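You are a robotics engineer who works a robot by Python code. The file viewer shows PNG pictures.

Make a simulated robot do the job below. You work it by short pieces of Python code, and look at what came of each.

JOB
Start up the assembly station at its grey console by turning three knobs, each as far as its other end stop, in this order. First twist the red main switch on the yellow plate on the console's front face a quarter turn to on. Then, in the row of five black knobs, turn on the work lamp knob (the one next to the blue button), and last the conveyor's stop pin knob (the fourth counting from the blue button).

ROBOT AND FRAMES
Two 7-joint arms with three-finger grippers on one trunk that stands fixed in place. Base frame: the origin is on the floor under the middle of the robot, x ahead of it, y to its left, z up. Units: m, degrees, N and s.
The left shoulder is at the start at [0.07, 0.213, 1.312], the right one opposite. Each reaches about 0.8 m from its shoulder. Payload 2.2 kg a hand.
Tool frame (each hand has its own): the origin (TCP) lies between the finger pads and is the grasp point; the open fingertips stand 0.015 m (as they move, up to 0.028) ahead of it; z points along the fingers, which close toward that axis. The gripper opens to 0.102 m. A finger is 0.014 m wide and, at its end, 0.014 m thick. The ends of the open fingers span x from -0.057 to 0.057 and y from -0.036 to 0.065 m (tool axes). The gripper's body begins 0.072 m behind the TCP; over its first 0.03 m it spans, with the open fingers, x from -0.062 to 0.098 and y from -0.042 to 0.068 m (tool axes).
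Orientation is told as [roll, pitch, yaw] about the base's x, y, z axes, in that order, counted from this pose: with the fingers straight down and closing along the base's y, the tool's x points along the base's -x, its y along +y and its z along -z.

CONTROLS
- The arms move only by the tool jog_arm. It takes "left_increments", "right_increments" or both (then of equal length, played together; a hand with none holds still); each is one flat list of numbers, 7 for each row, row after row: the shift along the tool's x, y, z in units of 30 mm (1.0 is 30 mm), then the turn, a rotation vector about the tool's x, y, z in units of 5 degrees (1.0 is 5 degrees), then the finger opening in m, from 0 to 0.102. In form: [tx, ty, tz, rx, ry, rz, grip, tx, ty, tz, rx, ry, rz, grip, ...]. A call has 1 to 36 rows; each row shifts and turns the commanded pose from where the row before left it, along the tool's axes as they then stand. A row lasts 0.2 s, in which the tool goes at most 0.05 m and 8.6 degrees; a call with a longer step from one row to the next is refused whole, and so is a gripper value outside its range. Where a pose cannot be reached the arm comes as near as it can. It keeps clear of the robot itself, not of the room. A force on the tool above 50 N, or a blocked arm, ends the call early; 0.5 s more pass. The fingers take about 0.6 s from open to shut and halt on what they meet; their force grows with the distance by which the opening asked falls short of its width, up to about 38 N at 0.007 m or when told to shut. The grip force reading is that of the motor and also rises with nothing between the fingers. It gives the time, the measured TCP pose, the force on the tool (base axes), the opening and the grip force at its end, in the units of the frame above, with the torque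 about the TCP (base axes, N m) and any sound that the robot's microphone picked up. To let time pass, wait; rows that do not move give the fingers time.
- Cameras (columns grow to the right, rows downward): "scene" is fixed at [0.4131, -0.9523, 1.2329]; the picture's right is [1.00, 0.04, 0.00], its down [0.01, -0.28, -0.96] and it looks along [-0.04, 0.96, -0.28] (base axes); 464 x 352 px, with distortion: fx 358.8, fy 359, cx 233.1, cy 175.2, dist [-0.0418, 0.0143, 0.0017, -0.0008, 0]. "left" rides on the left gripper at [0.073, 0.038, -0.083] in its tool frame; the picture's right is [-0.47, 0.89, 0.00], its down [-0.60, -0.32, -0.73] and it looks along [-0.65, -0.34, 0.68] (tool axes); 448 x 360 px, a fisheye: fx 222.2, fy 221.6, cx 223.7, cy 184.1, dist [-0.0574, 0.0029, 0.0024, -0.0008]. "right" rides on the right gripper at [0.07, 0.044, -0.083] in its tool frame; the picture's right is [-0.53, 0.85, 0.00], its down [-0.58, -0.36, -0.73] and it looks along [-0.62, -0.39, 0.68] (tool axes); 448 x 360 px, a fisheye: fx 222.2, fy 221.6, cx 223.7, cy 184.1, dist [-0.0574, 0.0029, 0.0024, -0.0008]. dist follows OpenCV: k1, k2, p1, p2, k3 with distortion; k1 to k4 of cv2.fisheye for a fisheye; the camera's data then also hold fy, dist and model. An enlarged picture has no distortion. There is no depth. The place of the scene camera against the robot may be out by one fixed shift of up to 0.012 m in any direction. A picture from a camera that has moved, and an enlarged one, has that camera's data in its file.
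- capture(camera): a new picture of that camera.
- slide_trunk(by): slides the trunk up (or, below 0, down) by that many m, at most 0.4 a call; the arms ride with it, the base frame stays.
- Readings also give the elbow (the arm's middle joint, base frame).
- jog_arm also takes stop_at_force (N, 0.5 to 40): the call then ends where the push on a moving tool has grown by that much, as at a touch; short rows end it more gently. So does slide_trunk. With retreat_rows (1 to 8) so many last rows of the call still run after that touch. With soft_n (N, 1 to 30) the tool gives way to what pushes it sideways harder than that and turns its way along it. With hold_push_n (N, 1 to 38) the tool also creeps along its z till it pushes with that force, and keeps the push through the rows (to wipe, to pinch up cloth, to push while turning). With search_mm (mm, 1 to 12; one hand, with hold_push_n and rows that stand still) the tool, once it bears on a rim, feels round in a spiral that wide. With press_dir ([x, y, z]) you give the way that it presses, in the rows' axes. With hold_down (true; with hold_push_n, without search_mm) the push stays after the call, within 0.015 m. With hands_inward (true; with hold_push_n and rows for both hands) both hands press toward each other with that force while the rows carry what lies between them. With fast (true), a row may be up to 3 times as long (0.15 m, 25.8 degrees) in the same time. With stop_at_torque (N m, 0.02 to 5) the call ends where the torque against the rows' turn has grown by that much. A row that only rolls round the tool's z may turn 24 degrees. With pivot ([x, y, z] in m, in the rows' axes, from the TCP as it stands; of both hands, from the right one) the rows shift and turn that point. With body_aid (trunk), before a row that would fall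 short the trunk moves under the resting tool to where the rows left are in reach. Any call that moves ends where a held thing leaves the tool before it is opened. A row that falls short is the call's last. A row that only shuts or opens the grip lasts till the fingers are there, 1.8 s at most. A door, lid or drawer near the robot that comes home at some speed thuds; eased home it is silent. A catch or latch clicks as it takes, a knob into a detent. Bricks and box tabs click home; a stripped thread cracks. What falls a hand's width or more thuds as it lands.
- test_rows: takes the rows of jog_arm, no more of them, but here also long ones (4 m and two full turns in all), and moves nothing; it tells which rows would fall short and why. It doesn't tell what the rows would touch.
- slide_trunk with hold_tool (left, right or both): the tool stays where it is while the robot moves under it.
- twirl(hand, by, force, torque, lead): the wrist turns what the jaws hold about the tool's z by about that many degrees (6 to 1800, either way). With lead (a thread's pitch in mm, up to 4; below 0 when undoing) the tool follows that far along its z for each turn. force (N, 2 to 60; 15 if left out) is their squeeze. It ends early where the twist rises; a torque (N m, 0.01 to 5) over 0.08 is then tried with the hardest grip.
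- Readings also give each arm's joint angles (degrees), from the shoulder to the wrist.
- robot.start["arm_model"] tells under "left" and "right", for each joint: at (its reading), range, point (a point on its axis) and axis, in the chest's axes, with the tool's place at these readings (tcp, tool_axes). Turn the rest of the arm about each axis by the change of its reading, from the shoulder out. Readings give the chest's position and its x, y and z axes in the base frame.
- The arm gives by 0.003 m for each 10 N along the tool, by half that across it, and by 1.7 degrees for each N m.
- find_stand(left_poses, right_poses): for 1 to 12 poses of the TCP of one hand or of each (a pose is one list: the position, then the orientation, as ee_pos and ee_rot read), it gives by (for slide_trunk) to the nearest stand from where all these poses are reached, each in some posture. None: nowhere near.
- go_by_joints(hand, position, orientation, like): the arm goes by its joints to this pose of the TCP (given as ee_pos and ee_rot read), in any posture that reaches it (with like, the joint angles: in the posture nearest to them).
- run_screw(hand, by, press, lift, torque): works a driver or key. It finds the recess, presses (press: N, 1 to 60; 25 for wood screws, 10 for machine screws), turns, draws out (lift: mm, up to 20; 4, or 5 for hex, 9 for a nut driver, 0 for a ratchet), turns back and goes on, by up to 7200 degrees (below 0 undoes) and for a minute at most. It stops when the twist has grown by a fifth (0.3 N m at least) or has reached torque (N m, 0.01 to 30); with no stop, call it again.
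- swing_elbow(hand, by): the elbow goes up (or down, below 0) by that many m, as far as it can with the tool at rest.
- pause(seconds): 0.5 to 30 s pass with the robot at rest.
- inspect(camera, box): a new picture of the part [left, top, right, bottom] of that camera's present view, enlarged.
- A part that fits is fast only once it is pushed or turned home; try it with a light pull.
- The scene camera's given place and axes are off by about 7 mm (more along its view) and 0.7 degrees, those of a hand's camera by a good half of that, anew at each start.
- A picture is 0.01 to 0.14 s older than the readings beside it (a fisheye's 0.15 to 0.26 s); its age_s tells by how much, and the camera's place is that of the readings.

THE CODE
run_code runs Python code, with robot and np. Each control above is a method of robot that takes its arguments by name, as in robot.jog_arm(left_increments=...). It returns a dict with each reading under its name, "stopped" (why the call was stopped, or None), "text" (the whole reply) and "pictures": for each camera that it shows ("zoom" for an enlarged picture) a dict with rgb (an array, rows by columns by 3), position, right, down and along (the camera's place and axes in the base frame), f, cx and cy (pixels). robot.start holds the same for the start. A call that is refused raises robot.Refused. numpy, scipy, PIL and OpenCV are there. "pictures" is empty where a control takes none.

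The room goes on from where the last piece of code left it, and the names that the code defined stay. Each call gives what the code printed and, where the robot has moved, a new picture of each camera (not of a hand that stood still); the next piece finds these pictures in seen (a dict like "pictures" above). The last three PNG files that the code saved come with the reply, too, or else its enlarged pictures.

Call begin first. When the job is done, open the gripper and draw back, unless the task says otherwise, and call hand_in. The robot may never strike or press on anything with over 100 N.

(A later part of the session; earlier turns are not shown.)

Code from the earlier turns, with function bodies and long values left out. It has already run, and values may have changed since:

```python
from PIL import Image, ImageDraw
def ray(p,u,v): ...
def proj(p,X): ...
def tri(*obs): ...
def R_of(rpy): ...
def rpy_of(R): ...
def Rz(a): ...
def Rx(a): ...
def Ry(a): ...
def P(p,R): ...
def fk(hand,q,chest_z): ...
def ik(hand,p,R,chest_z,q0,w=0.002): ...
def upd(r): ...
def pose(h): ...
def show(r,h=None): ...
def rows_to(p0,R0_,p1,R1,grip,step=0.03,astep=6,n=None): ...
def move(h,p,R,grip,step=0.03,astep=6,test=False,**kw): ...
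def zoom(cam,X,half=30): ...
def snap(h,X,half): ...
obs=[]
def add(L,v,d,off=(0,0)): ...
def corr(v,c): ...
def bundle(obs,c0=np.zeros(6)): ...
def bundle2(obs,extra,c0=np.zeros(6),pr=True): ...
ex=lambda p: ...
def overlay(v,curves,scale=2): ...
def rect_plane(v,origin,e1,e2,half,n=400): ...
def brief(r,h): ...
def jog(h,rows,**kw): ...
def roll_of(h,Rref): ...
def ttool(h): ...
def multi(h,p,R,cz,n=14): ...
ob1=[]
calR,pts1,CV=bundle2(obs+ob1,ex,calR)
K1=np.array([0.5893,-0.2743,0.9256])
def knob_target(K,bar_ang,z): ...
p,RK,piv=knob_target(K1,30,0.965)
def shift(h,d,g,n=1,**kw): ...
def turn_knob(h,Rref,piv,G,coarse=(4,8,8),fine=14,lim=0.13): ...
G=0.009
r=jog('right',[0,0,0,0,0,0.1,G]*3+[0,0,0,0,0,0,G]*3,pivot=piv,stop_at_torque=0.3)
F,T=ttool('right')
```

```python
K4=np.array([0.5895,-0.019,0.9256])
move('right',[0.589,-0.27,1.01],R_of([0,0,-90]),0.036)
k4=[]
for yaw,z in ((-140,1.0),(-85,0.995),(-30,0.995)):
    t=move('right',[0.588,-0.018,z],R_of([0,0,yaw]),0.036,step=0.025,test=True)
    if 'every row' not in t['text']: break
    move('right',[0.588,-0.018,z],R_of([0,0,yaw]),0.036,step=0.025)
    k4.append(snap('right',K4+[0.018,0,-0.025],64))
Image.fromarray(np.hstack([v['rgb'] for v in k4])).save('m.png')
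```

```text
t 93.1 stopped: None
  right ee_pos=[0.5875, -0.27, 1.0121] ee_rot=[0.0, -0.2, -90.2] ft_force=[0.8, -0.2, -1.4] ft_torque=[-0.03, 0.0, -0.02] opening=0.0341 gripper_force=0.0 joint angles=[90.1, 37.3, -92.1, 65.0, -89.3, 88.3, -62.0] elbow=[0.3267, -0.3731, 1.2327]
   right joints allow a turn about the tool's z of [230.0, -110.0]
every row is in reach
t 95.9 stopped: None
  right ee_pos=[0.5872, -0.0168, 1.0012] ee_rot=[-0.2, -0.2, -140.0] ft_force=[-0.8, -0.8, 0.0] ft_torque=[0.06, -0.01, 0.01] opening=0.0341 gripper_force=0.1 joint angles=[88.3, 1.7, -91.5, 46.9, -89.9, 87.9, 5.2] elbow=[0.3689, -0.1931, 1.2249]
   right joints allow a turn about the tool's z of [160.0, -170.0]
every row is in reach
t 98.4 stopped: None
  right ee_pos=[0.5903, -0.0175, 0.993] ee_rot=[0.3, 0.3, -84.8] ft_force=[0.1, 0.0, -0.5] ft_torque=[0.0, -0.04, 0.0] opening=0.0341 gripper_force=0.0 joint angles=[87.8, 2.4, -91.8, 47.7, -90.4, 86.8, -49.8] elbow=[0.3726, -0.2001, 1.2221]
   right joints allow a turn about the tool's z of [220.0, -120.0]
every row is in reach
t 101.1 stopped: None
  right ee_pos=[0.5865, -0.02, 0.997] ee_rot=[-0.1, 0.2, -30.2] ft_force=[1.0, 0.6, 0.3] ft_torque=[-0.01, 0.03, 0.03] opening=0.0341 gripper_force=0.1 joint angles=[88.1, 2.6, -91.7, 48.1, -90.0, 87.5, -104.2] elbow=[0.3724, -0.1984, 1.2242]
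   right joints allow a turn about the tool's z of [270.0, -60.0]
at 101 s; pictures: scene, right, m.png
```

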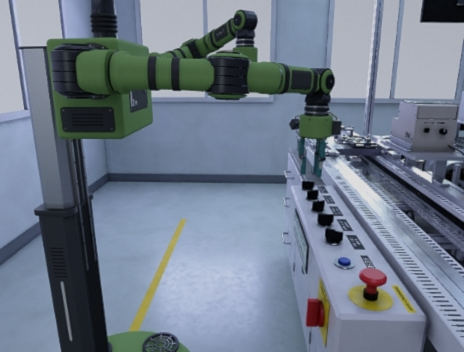

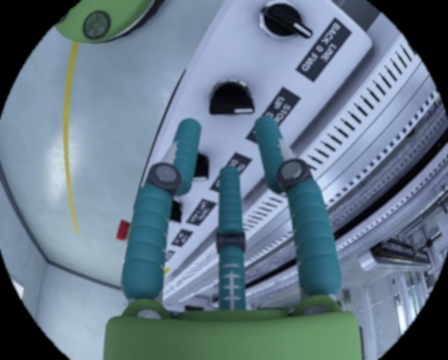

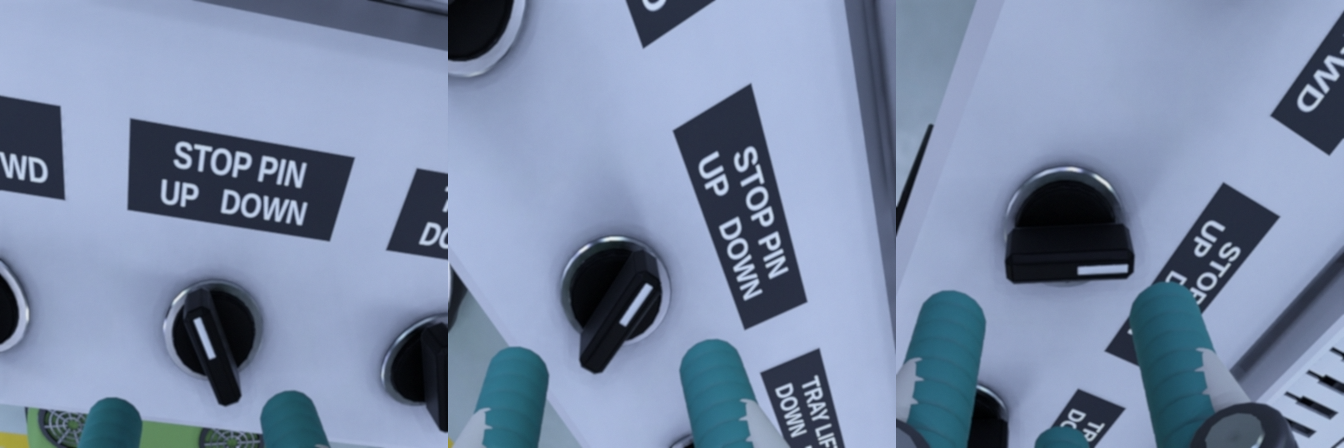

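```python
ob4=[]
add(ob4,k4[0],dict(bTL=(130,118),bTR=(354,157),bBL=(127,209),bBR=(330,241),bmo=(197,319),bmi=(212,359)))
add(ob4,k4[1],dict(bTL=(751,84),bTR=(807,302),bBL=(673,130),bBR=(745,329),bmo=(650,285),bmi=(623,324)),(448,0))
add(ob4,k4[2],dict(bTL=(1280,216),bBL=(1224,182),bBR=(1105,350),bmo=(1127,269),bmi=(1077,270)),(896,0))
calR,pts4,CV=bundle2(obs+ob1+ob4,ex,calR)
CK=CV[-3:]
dm=pts4['bmo']-pts4['bmi'];ang=np.degrees(np.arctan2(dm[1],dm[0]));print('angle',ang)
c0=pts4['bmi']-dm/np.linalg.norm(dm)*0.003;print(c0)
zp=np.mean([pts4[k][2] for k in('bTL','bTR','bBL','bBR')])
Image.fromarray(np.vstack([np.hstack([rect_plane(CK[i],np.array([c0[0],c0[1],zz]),[0,-1,0],[-1,0,0],0.03) for i in range(3)]) for zz in (c0[2],zp+0.002)])).save('m.png')
```

```text
cal [ 0.0006 -0.0032 -0.0009] [ 0.2914 -0.0138 -0.2068] rms px 0.5138383680204822
per view [[-0.1  0.6 -0.4 -1.1 -0.7  1.2]
 [-1.5  0.3 -0.4 -1.3 -2.8  0.4]
 [-0.5 -0.1  0.2  1.  -0.6 -3.8]
 [ 0.2  0.1 -0.   0.1  0.8 -1.2]
 [ 0.1 -0.5 -0.1  1.  -0.3  1.8]
 [ 1.7  0.6  0.6 -1.1  4.3 -0.2]
 [-0.   0.1 -0.  -0.6 -0.6 -0. ]
 [-0.3 -0.2 -0.2  0.3 -1.6  0.1]
 [ 0.4 -0.1  0.3  0.7  1.2 -1.4]
 [-0.2 -0.5 -0.3  0.5 -1.1  2.7]
 [-0.1  0.3  0.3 -0.5  0.7 -0.6]
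 [ 0.3  0.1  0.4 -0.1  0.8 -0.5]
 [ 0.5 -0.3 -0.3  0.3  0.6  1. ]
 [-0.4 -0.5 -0.1  1.  -0.6  0.2]]
BL [ 0.5424 -0.3839  0.8057]
BR [ 0.5423 -0.4643  0.8056]
TL [ 0.5425 -0.3839  0.8856]
TR [ 0.5424 -0.4643  0.8855]
aBL [ 0.6235 -0.2405  0.8982]
aBR [ 0.6243 -0.3075  0.8984]
aTL [ 0.6459 -0.2405  0.8962]
aTR [ 0.6466 -0.3074  0.8976]
ami [ 0.5919 -0.2726  0.9256]
amo [ 0.6036 -0.266   0.925 ]
bBL [0.623  0.0152 0.9003]
bBR [ 0.6236 -0.0514  0.8998]
bTL [0.6449 0.0152 0.8997]
bTR [ 0.6454 -0.0511  0.8998]
bmi [ 0.5913 -0.017   0.9266]
bmo [ 0.6033 -0.0101  0.9266]
mi [ 0.5157 -0.4197  0.8401]
mo [ 0.5155 -0.3997  0.8407]
angle 29.800820065071193
[ 0.5887 -0.0185  0.9266]
at 101 s; pictures: m.png
```

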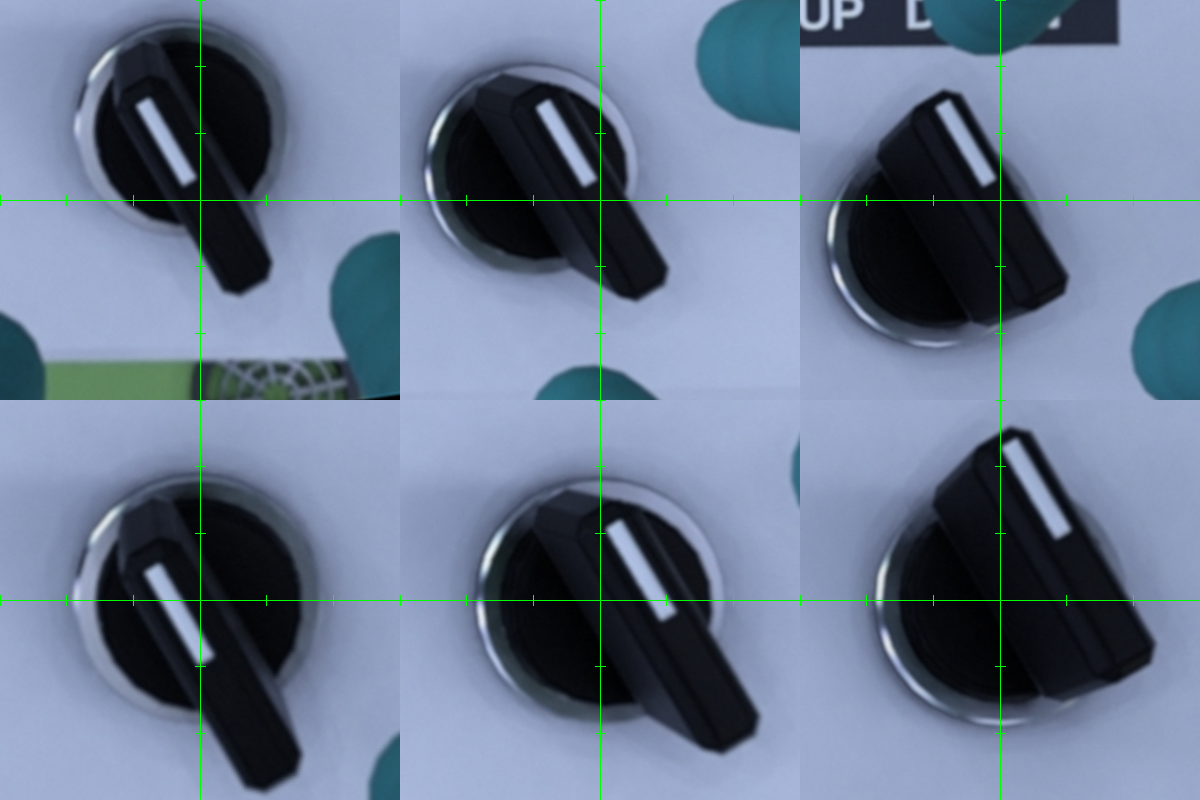

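```python
K4=np.array([0.5893,-0.0181,0.9266])
p,RK,piv=knob_target(K4+[0.0006,0.0002,0],30,0.965);print(p,piv)
move('right',p,RK,0.036,step=0.01,astep=4)
p[2]=0.9385
move('right',p,RK,0.036,step=0.005,stop_at_force=5)
print(p)
a=zoom('scene',K4,30); b=snap('right',K4-[0,0,0.008],60)
```

```text
[ 0.5881 -0.0148  0.965 ] [-0.0031176914536239792, -0.0017999999999999995, 0.0]
t 102.4 stopped: None
  right ee_pos=[0.5877, -0.0137, 0.965] ee_rot=[0.1, -0.2, -30.2] ft_force=[-0.3, 0.3, 0.0] ft_torque=[0.0, 0.01, 0.0] opening=0.0341 gripper_force=0.1 joint angles=[85.0, 1.0, -93.0, 45.6, -91.6, 84.2, -104.9] elbow=[0.374, -0.1895, 1.2081]
   right joints allow a turn about the tool's z of [270.0, -60.0]
t 104.0 stopped: None
  right ee_pos=[0.5883, -0.015, 0.9397] ee_rot=[0.1, -0.1, -29.7] ft_force=[0.2, -0.5, -0.1] ft_torque=[-0.01, 0.01, 0.0] opening=0.0341 gripper_force=0.0 joint angles=[82.5, 0.0, -93.8, 43.3, -92.5, 81.8, -106.5] elbow=[0.3706, -0.1846, 1.1918]
   right joints allow a turn about the tool's z of [280.0, -60.0]
[ 0.5881 -0.0148  0.9385]
at 104 s; pictures: scene, right, 174_zoom.png, 176_zoom.png
```

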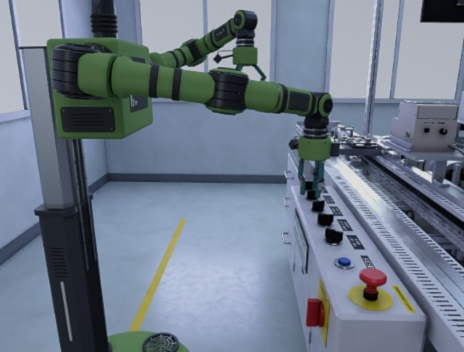

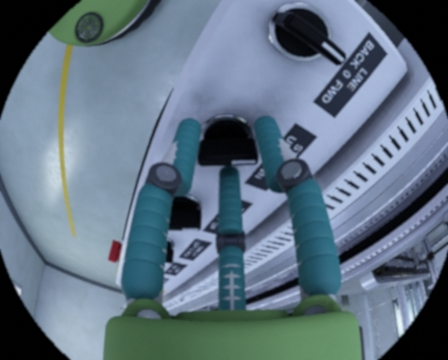

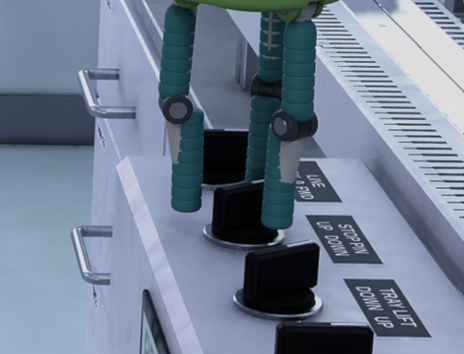

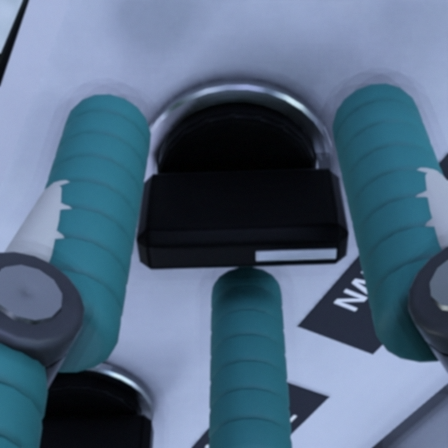

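```python
for g in (0.022,0.016,0.011,G):
    r=jog('right',[0,0,0,0,0,0,g]*3)
if np.linalg.norm(r['right_ft_force'])<8 and 0.012<r['right_opening']<0.017:
    turn_knob('right',RK,piv,G,coarse=(4,8,10),fine=10)
a=zoom('scene',K4,30); b=snap('right',K4-[0,0,0.008],60)
```

```text
105.0 None [0.5881, -0.0148, 0.9394] [0.1, -0.1, -29.7] F [0.2, 1.1, -0.7] T [-0.04, 0.02, 0.04] op 0.02 0.1 j7 -106.5 {}
106.0 None [0.5894, -0.0159, 0.9384] [0.1, -0.2, -29.8] F [1.6, -1.9, 0.2] T [-0.06, -0.04, -0.03] op 0.0148 2.5 j7 -106.4 {}
107.0 None [0.5894, -0.0159, 0.9383] [-0.1, -0.4, -29.9] F [0.2, -2.6, -0.1] T [-0.04, -0.01, -0.01] op 0.0143 25.7 j7 -106.5 {}
107.8 None [0.5894, -0.0159, 0.9383] [-0.1, -0.4, -29.9] F [0.7, -1.1, -0.3] T [-0.09, -0.04, 0.01] op 0.0138 24.9 j7 -106.5 {}
109.3 None [0.5897, -0.0165, 0.9392] [0.0, -0.3, -39.6] F [1.2, -3.6, 2.7] T [-0.01, 0.03, 0.02] op 0.0138 25.9 j7 -97.1 {}
   roll 9.6 tz -0.021 [-3.2334 -2.0089 -2.6831]
111.6 None [0.5915, -0.0169, 0.9389] [0.0, -0.4, -59.6] F [0.7, -4.4, 2.6] T [0.03, 0.04, 0.03] op 0.0138 25.8 j7 -77.9 {}
   roll 29.6 tz -0.028 [-4.1673 -1.6228 -2.571 ]
114.3 None [0.5918, -0.0163, 0.9383] [0.0, -0.4, -84.8] F [1.3, -4.0, 2.9] T [-0.23, 0.01, 0.0] op 0.0138 25.7 j7 -53.4 {}
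   roll 54.8 tz 0.010 [-4.1215  0.9321 -2.8713]
115.4 None [0.5919, -0.0164, 0.9383] [0.1, -0.4, -86.5] F [2.4, -3.6, 0.5] T [0.03, 0.01, -0.05] op 0.0138 25.4 j7 -51.4 {}
   roll 56.5 tz 0.064 [-3.7432  2.1766 -0.4701]
116.5 None [0.592, -0.0165, 0.9383] [0.0, -0.3, -87.6] F [3.0, -3.7, 2.7] T [-0.02, 0.03, 0.01] op 0.0138 25.8 j7 -50.4 {}
   roll 57.6 tz 0.006 [-3.8365  2.8424 -2.6799]
117.6 None [0.5921, -0.0165, 0.9383] [0.1, -0.4, -89.2] F [0.2, -4.1, 2.3] T [0.02, 0.01, 0.0] op 0.0138 25.4 j7 -49.1 {'heard': 'click'}
   roll 59.2 tz 0.008 [-4.1183  0.1467 -2.2711]
118.8 stopped in row 4 (right hand): the torque grew by the amount asked; the commanded pose is now the measured one [0.5921, -0.0166, 0.9383] [0.2, -0.4, -90.1] F [-0.3, -2.4, 1.3] T [-0.03, -0.02, 0.08] op 0.0138 25.7 j7 -48.2 {'stopped in row 4 (right hand)': 'the torque grew by the amount asked; the commanded pose is now the measured one'}
   roll 60.1 tz -0.077 [-2.4095 -0.2913 -1.2842]
at 119 s; pictures: scene, right, 190_zoom.png, 192_zoom.png
```

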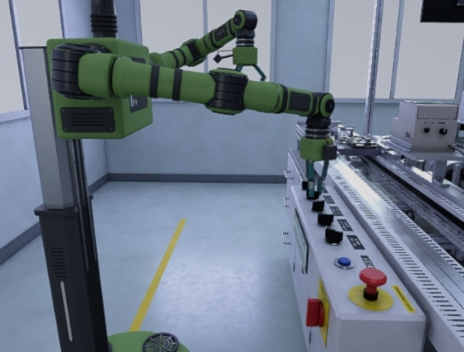

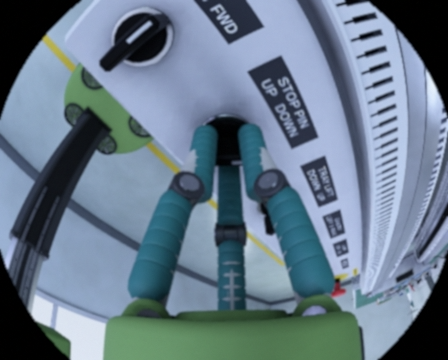

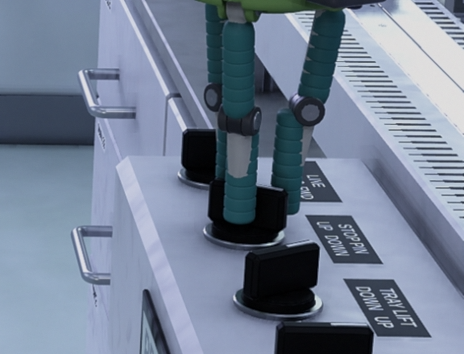

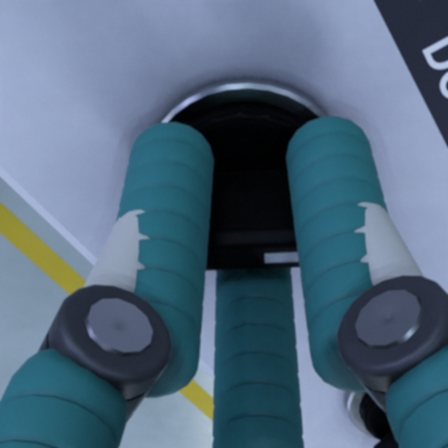

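```python
r=jog('right',[0,0,0,0,0,0.1,G]*3+[0,0,0,0,0,0,G]*3,pivot=piv,stop_at_torque=0.25)
F,T=ttool('right');print(roll_of('right',RK),F,T)
if r['stopped'] or T[2]<-0.13:
    jog('right',[0,0,0,0,0,0,0.02]*2+[0,0,0,0,0,0,0.036]*2)
    jog('right',[0,0,-0.3,0,0,0,0.036]*8)
    move('right',[0.54,-0.14,1.10],R_of([0,0,-60]),0.1)
    move('right',[0.42,-0.27,1.10],R_of([0,0,30]),0.1)
    robot.pause(seconds=2)
    v1=snap('right',[0.6,-0.25,0.92],60);v2=snap('right',[0.6,-0.02,0.92],45);v3=snap('right',[0.53,-0.42,0.85],40);v4=snap('right',[0.543,-0.16,0.84],55)
    Image.fromarray(np.vstack([np.hstack([v1['rgb'][::-1,::-1],v2['rgb'][::-1,::-1]]),np.hstack([v3['rgb'][::-1,::-1],v4['rgb'][::-1,::-1]])])).save('m.png')
    Image.fromarray(np.hstack([rect_plane(corr(v2,calR),K4,[0,-1,0],[-1,0,0],0.11,600),rect_plane(corr(v1,calR),K1,[0,-1,0],[-1,0,0],0.11,600)])).save('n.png')
```

```text
119.8 stopped in row 3 (right hand): the torque grew by the amount asked; the commanded pose is now the measured one [0.5921, -0.0166, 0.9383] [0.1, -0.3, -90.1] F [0.4, -2.6, 0.2] T [-0.04, -0.03, 0.05] op 0.0138 25.0 j7 -48.1 {'stopped in row 3 (right hand)': 'the torque grew by the amount asked; the commanded pose is now the measured one'}
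60.09957981458969 [-2.6003  0.4049 -0.1857] [-0.0303 -0.0399 -0.0499]
121.0 None [0.5919, -0.0159, 0.9384] [0.1, -0.3, -90.0] F [0.6, 0.5, -0.3] T [0.03, -0.01, 0.02] op 0.0338 0.2 j7 -48.0 {}
123.1 None [0.5913, -0.0159, 1.0101] [0.1, -0.3, -90.0] F [0.1, 0.0, -0.2] T [0.04, -0.01, -0.02] op 0.0338 0.0 j7 -45.8 {}
t 124.9 stopped: None
  right ee_pos=[0.5419, -0.1408, 1.1016] ee_rot=[-0.1, -0.2, -60.1] ft_force=[-0.3, 0.0, -0.7] ft_torque=[0.03, 0.05, 0.0] opening=0.0975 gripper_force=0.1 joint angles=[97.5, 29.0, -86.3, 78.8, -84.9, 98.5, -69.5] elbow=[0.3431, -0.3345, 1.2714]
   right joints allow a turn about the tool's z of [240.0, -100.0]
t 128.7 stopped: None
  right ee_pos=[0.4181, -0.2688, 1.0998] ee_rot=[-0.2, 0.0, 29.8] ft_force=[0.2, 0.5, 0.2] ft_torque=[0.02, -0.03, 0.01] opening=0.0975 gripper_force=0.1 joint angles=[96.1, 62.6, -81.4, 114.8, -81.6, 101.6, -156.6] elbow=[0.2323, -0.467, 1.2544]
   right joints allow a turn about the tool's z of [330.0, -10.0]
at 131 s; pictures: scene, right, m.png, n.png
```

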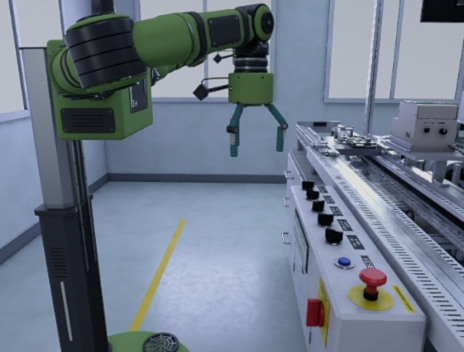

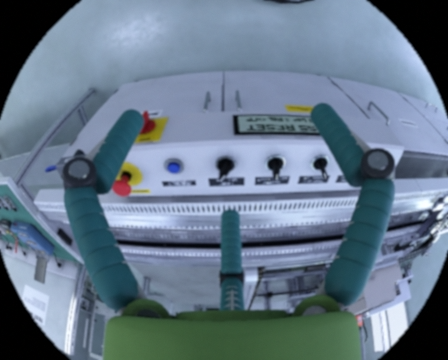

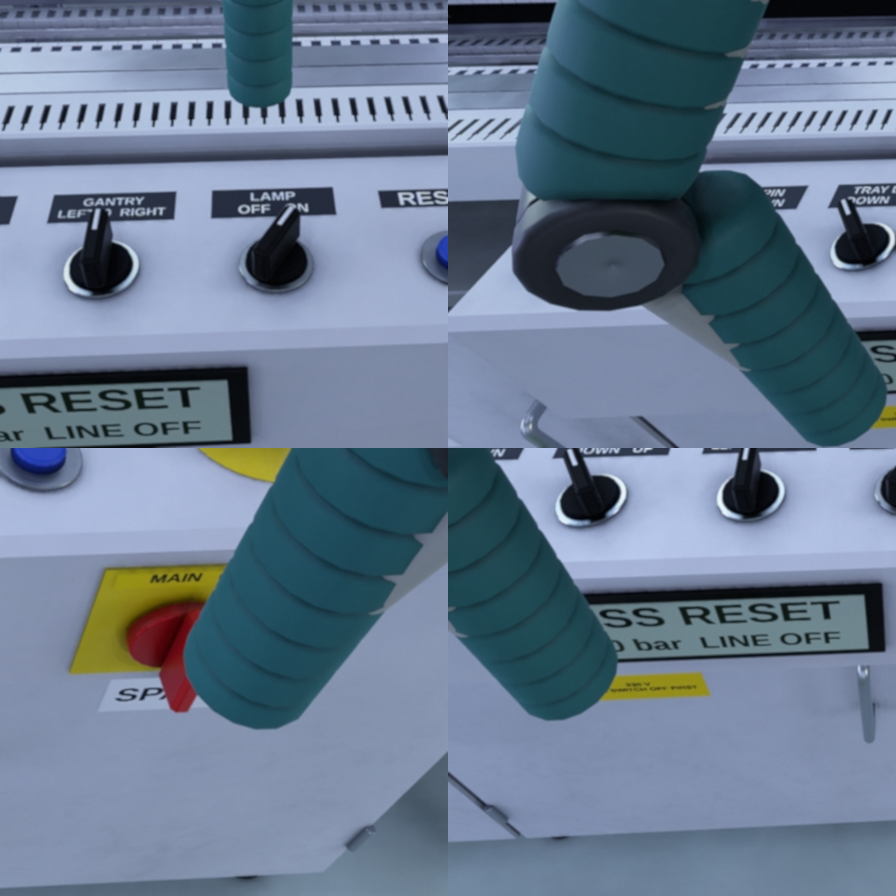

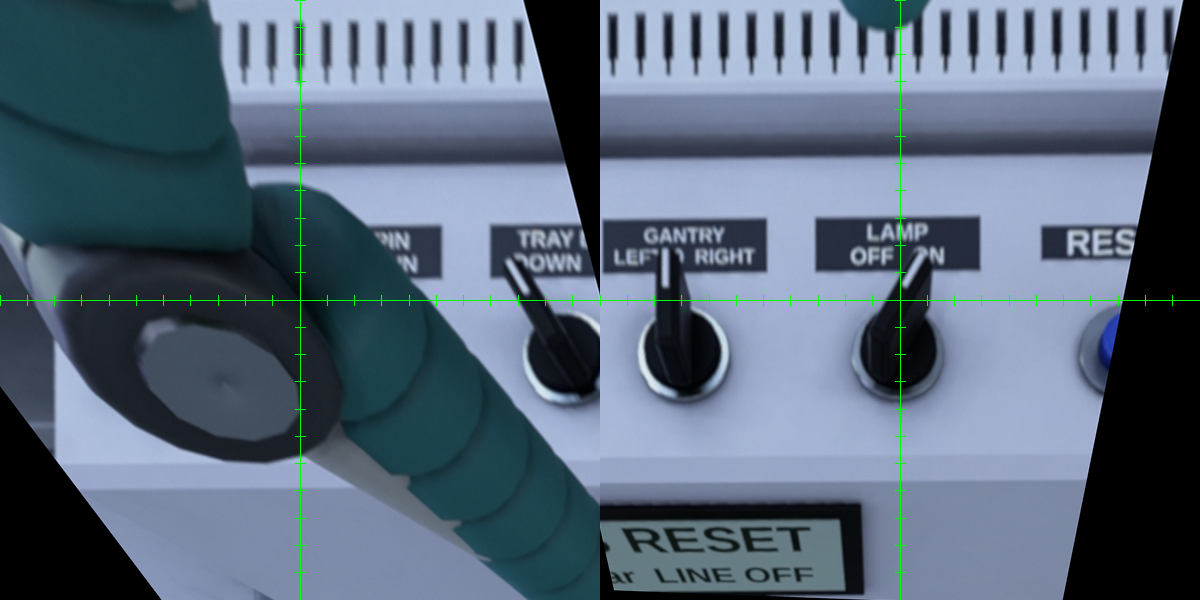

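```python
move('right',[0.42,-0.10,1.10],R_of([0,0,30]),0.1)
v2=snap('right',[0.6,-0.02,0.92],75)
s1=robot.inspect(camera='scene',box=[285,170,400,345])['pictures']['zoom']
Image.fromarray(rect_plane(corr(v2,calR),K4,[0,-1,0],[-1,0,0],0.12,600)).save('n.png')
Image.fromarray(s1['rgb']).save('m.png')
```

```text
t 132.4 stopped: None
  right ee_pos=[0.4204, -0.0993, 1.1016] ee_rot=[0.0, 0.2, 29.8] ft_force=[0.0, 0.6, -0.3] ft_torque=[-0.03, -0.02, 0.02] opening=0.0975 gripper_force=0.0 joint angles=[94.9, 34.8, -82.4, 111.4, -82.2, 98.3, -132.3] elbow=[0.3326, -0.3619, 1.2727]
   right joints allow a turn about the tool's z of [310.0, -40.0]
at 132 s; pictures: scene, right, n.png, m.png
```

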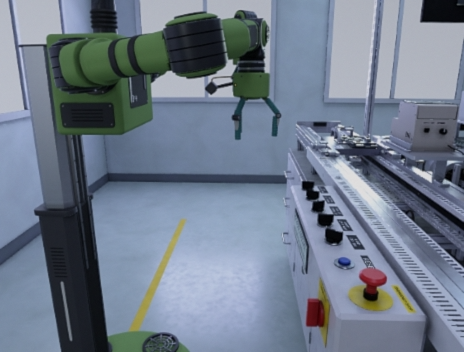

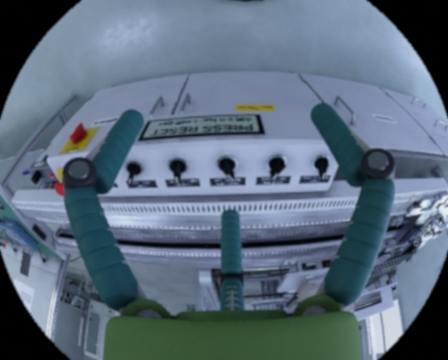

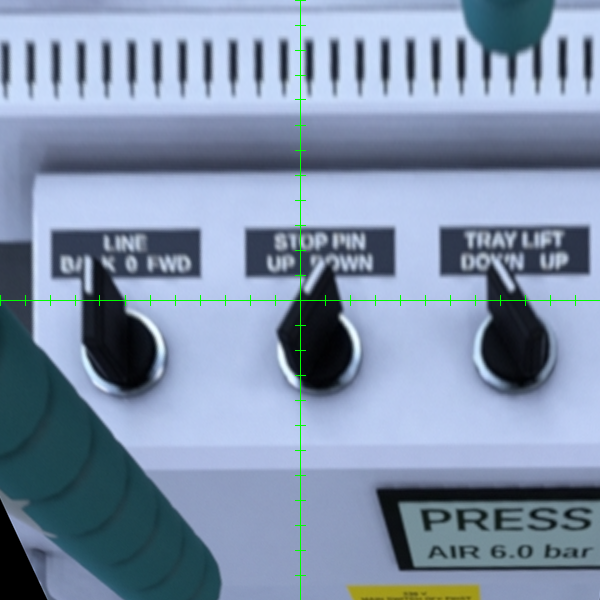

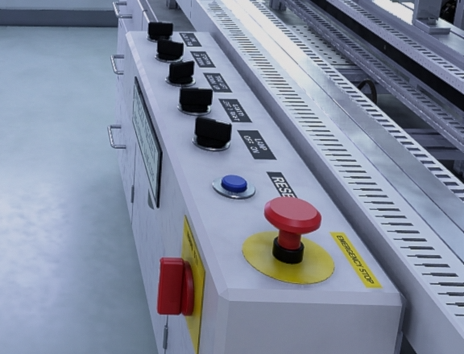

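Request:
hand_in()

```text
Handed in.
```

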